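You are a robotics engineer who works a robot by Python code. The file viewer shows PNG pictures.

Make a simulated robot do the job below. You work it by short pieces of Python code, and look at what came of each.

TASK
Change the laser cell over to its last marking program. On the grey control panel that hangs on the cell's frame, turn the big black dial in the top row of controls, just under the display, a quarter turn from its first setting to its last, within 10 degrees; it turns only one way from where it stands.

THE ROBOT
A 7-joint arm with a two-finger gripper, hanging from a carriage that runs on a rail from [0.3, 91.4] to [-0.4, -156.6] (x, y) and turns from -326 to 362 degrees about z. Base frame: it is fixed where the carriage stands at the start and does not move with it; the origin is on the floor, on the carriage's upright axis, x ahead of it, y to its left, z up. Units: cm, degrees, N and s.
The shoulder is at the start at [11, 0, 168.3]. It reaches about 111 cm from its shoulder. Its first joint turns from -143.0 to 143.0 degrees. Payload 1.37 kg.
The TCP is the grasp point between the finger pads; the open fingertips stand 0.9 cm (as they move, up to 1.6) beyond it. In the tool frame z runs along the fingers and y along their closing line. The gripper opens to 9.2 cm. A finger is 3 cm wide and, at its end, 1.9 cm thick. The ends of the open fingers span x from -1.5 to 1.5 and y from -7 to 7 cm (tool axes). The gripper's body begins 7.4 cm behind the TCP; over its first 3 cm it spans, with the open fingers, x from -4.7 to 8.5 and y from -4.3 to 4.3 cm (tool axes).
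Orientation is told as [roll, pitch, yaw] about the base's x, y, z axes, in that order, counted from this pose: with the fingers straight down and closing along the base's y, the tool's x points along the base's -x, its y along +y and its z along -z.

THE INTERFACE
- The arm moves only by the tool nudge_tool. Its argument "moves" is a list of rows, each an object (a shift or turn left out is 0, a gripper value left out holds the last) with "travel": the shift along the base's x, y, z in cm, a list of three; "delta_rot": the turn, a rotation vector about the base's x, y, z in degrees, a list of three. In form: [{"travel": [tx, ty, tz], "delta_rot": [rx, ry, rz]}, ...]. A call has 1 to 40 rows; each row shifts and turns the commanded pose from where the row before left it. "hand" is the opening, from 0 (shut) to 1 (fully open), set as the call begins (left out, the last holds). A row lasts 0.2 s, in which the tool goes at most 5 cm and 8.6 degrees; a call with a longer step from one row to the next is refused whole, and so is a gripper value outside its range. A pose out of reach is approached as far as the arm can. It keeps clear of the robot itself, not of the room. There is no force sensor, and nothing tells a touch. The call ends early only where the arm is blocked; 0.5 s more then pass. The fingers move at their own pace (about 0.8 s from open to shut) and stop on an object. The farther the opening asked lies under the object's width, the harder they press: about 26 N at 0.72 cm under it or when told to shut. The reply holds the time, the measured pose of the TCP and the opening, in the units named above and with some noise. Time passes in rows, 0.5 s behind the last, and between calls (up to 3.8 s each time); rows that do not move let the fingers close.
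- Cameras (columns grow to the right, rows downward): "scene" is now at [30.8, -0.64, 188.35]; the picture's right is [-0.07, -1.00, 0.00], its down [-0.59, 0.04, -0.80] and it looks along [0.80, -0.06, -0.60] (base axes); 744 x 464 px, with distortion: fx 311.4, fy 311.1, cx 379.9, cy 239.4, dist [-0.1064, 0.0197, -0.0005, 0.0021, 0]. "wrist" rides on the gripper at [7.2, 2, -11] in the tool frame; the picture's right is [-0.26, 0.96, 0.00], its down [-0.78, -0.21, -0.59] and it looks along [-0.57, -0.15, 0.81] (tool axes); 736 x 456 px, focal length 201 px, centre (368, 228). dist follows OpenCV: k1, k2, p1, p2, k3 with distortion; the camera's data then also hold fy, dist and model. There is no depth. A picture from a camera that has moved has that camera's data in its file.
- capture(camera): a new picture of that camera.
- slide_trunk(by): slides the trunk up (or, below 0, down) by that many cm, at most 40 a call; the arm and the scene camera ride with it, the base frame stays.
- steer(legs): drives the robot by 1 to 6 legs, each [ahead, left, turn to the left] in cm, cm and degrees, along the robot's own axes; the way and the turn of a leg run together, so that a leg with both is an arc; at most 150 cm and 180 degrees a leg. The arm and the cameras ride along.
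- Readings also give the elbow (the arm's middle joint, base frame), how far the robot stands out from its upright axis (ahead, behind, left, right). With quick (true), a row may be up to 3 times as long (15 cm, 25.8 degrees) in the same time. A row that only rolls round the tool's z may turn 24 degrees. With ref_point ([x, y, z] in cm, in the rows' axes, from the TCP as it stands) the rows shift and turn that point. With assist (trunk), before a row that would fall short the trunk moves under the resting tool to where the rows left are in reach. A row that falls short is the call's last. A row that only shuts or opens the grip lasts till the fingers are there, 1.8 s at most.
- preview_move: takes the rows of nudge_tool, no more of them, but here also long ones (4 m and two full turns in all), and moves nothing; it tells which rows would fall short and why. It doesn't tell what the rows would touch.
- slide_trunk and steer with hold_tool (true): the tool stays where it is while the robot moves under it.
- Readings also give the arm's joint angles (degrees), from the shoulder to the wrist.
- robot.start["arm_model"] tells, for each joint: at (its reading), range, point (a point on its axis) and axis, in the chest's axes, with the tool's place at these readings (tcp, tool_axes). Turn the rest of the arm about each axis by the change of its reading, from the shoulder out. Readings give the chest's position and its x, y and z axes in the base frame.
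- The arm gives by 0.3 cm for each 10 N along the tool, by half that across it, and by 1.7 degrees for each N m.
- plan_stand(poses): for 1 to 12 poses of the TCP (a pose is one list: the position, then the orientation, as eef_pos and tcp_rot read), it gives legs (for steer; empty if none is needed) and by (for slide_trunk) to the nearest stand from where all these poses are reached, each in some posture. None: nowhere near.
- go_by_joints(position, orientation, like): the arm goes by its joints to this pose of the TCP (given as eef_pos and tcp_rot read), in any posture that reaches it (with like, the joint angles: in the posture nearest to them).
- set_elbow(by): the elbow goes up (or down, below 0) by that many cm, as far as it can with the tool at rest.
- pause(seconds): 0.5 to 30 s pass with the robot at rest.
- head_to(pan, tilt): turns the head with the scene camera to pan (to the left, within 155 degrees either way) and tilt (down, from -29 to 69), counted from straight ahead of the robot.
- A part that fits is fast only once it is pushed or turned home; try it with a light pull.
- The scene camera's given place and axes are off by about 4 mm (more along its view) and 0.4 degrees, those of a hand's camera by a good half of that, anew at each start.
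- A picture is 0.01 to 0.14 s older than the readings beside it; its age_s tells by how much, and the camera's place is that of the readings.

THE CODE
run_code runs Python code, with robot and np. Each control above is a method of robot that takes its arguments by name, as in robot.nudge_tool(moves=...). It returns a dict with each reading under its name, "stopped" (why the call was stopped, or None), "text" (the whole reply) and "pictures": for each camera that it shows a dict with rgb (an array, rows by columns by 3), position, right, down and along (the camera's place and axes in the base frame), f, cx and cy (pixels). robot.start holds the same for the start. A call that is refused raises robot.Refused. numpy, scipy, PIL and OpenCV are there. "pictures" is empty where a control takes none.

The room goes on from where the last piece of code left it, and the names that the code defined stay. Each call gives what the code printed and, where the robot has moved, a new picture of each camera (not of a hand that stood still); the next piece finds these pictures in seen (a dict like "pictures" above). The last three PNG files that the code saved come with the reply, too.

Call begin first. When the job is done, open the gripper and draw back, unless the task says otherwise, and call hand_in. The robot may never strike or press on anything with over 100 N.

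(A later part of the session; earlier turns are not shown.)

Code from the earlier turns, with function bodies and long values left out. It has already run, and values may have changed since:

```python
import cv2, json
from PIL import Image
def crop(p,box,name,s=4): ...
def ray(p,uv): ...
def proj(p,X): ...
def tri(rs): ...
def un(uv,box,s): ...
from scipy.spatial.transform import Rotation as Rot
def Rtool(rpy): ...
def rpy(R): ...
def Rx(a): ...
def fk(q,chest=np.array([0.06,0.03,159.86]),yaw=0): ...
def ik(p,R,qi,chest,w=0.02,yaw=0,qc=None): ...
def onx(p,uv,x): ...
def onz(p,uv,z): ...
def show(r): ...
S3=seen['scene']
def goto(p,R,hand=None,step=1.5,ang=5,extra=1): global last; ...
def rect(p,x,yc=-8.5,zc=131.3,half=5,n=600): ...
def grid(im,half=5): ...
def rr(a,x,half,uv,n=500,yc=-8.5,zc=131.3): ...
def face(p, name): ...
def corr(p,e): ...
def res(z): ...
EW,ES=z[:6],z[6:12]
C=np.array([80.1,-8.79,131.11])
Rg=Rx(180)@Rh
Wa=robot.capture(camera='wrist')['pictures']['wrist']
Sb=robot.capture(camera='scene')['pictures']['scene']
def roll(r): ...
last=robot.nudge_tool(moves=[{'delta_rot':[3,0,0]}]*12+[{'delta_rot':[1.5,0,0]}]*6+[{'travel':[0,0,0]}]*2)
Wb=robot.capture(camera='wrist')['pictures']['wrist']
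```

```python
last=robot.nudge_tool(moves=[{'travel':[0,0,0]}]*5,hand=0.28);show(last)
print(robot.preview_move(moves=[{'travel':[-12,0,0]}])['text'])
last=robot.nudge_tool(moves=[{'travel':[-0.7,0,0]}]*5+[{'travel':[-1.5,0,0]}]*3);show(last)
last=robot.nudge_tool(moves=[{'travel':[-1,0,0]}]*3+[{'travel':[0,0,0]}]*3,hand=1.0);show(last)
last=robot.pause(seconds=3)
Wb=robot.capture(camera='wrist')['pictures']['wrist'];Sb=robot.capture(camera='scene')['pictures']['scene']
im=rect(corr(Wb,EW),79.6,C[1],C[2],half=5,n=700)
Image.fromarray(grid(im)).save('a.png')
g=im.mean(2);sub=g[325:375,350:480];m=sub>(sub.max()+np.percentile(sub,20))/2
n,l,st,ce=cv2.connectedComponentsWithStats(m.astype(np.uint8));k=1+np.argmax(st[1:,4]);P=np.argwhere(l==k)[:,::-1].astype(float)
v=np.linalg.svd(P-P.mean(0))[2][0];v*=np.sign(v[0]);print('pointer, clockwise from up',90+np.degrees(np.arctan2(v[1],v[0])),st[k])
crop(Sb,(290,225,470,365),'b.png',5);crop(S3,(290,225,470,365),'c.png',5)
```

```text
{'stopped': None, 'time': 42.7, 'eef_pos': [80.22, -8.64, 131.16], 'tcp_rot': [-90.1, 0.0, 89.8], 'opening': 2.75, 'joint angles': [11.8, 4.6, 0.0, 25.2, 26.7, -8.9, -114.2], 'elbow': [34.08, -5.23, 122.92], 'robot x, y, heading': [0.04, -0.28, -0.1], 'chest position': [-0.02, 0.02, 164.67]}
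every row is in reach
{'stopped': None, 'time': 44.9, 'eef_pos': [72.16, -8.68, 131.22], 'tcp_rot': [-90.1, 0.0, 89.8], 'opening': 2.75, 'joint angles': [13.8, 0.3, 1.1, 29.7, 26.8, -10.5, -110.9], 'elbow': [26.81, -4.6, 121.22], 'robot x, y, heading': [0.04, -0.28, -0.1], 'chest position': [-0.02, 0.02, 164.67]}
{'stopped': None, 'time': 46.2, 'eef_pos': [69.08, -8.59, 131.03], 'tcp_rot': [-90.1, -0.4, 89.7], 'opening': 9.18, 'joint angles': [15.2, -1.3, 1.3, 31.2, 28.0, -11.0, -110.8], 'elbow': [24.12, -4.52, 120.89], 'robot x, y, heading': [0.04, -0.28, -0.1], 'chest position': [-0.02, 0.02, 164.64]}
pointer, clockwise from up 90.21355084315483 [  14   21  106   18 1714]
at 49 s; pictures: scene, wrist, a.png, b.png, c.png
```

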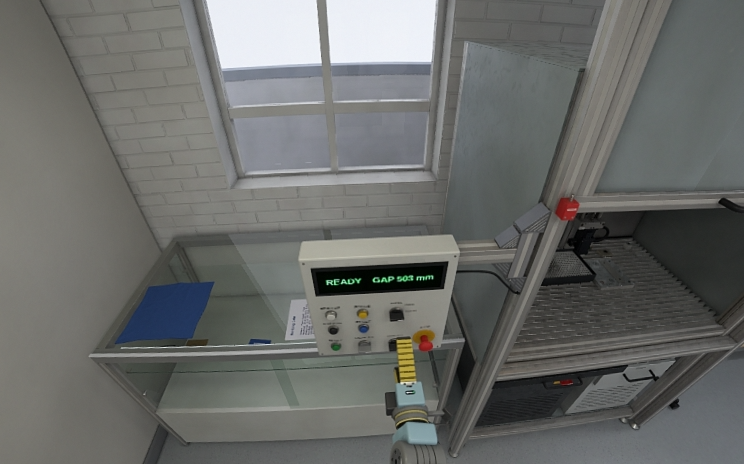

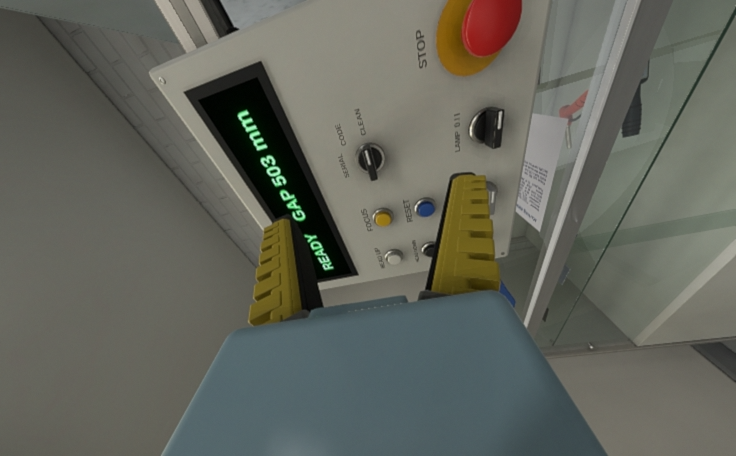

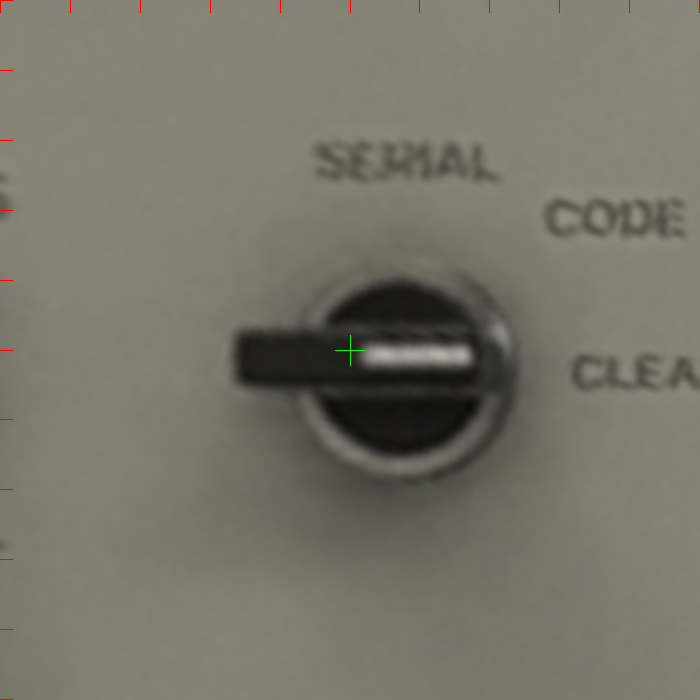

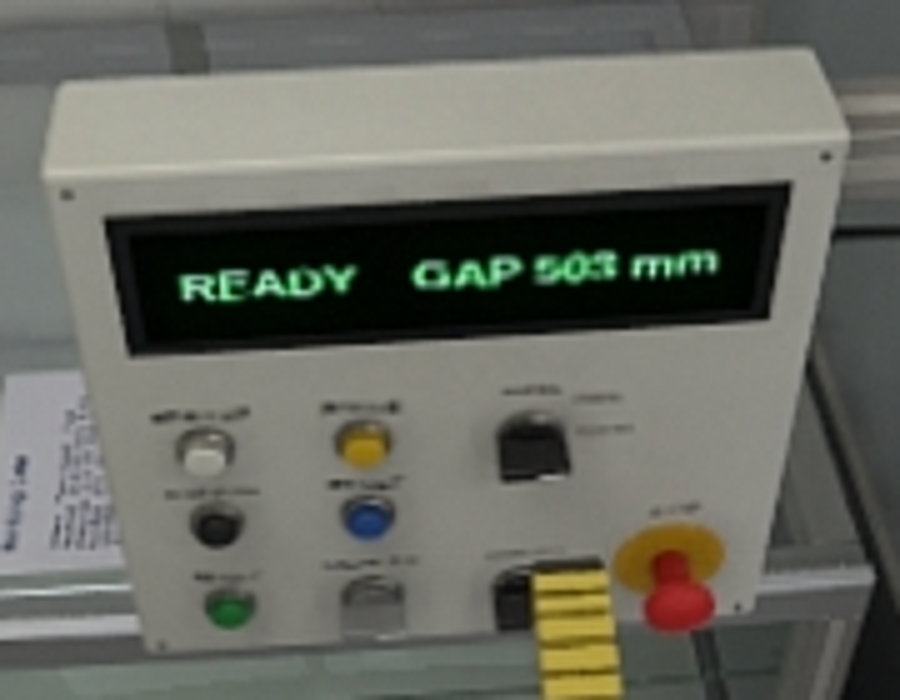

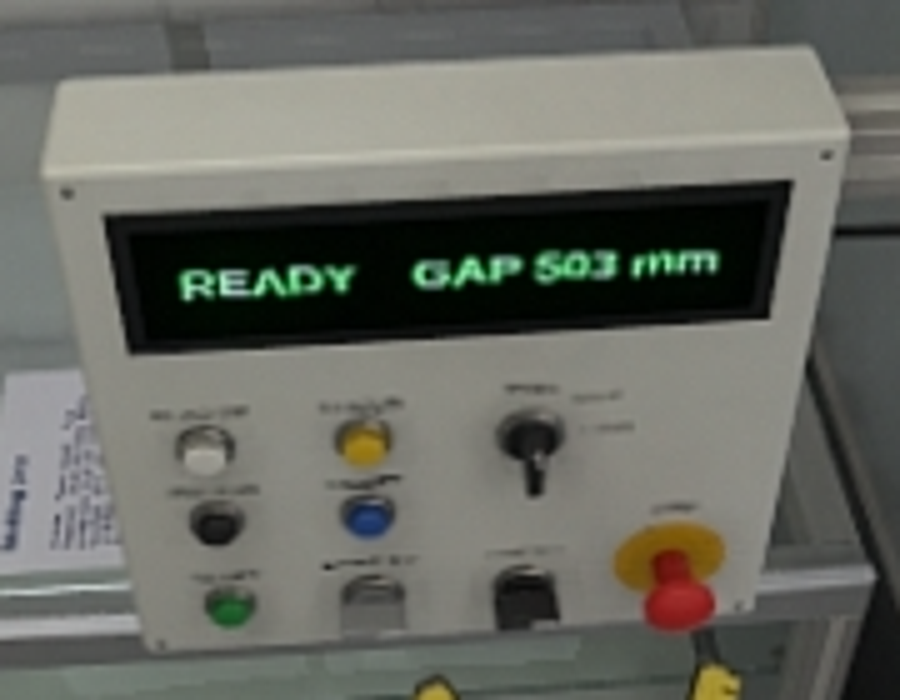

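Request:
hand_in()

```text
Handed in.
```

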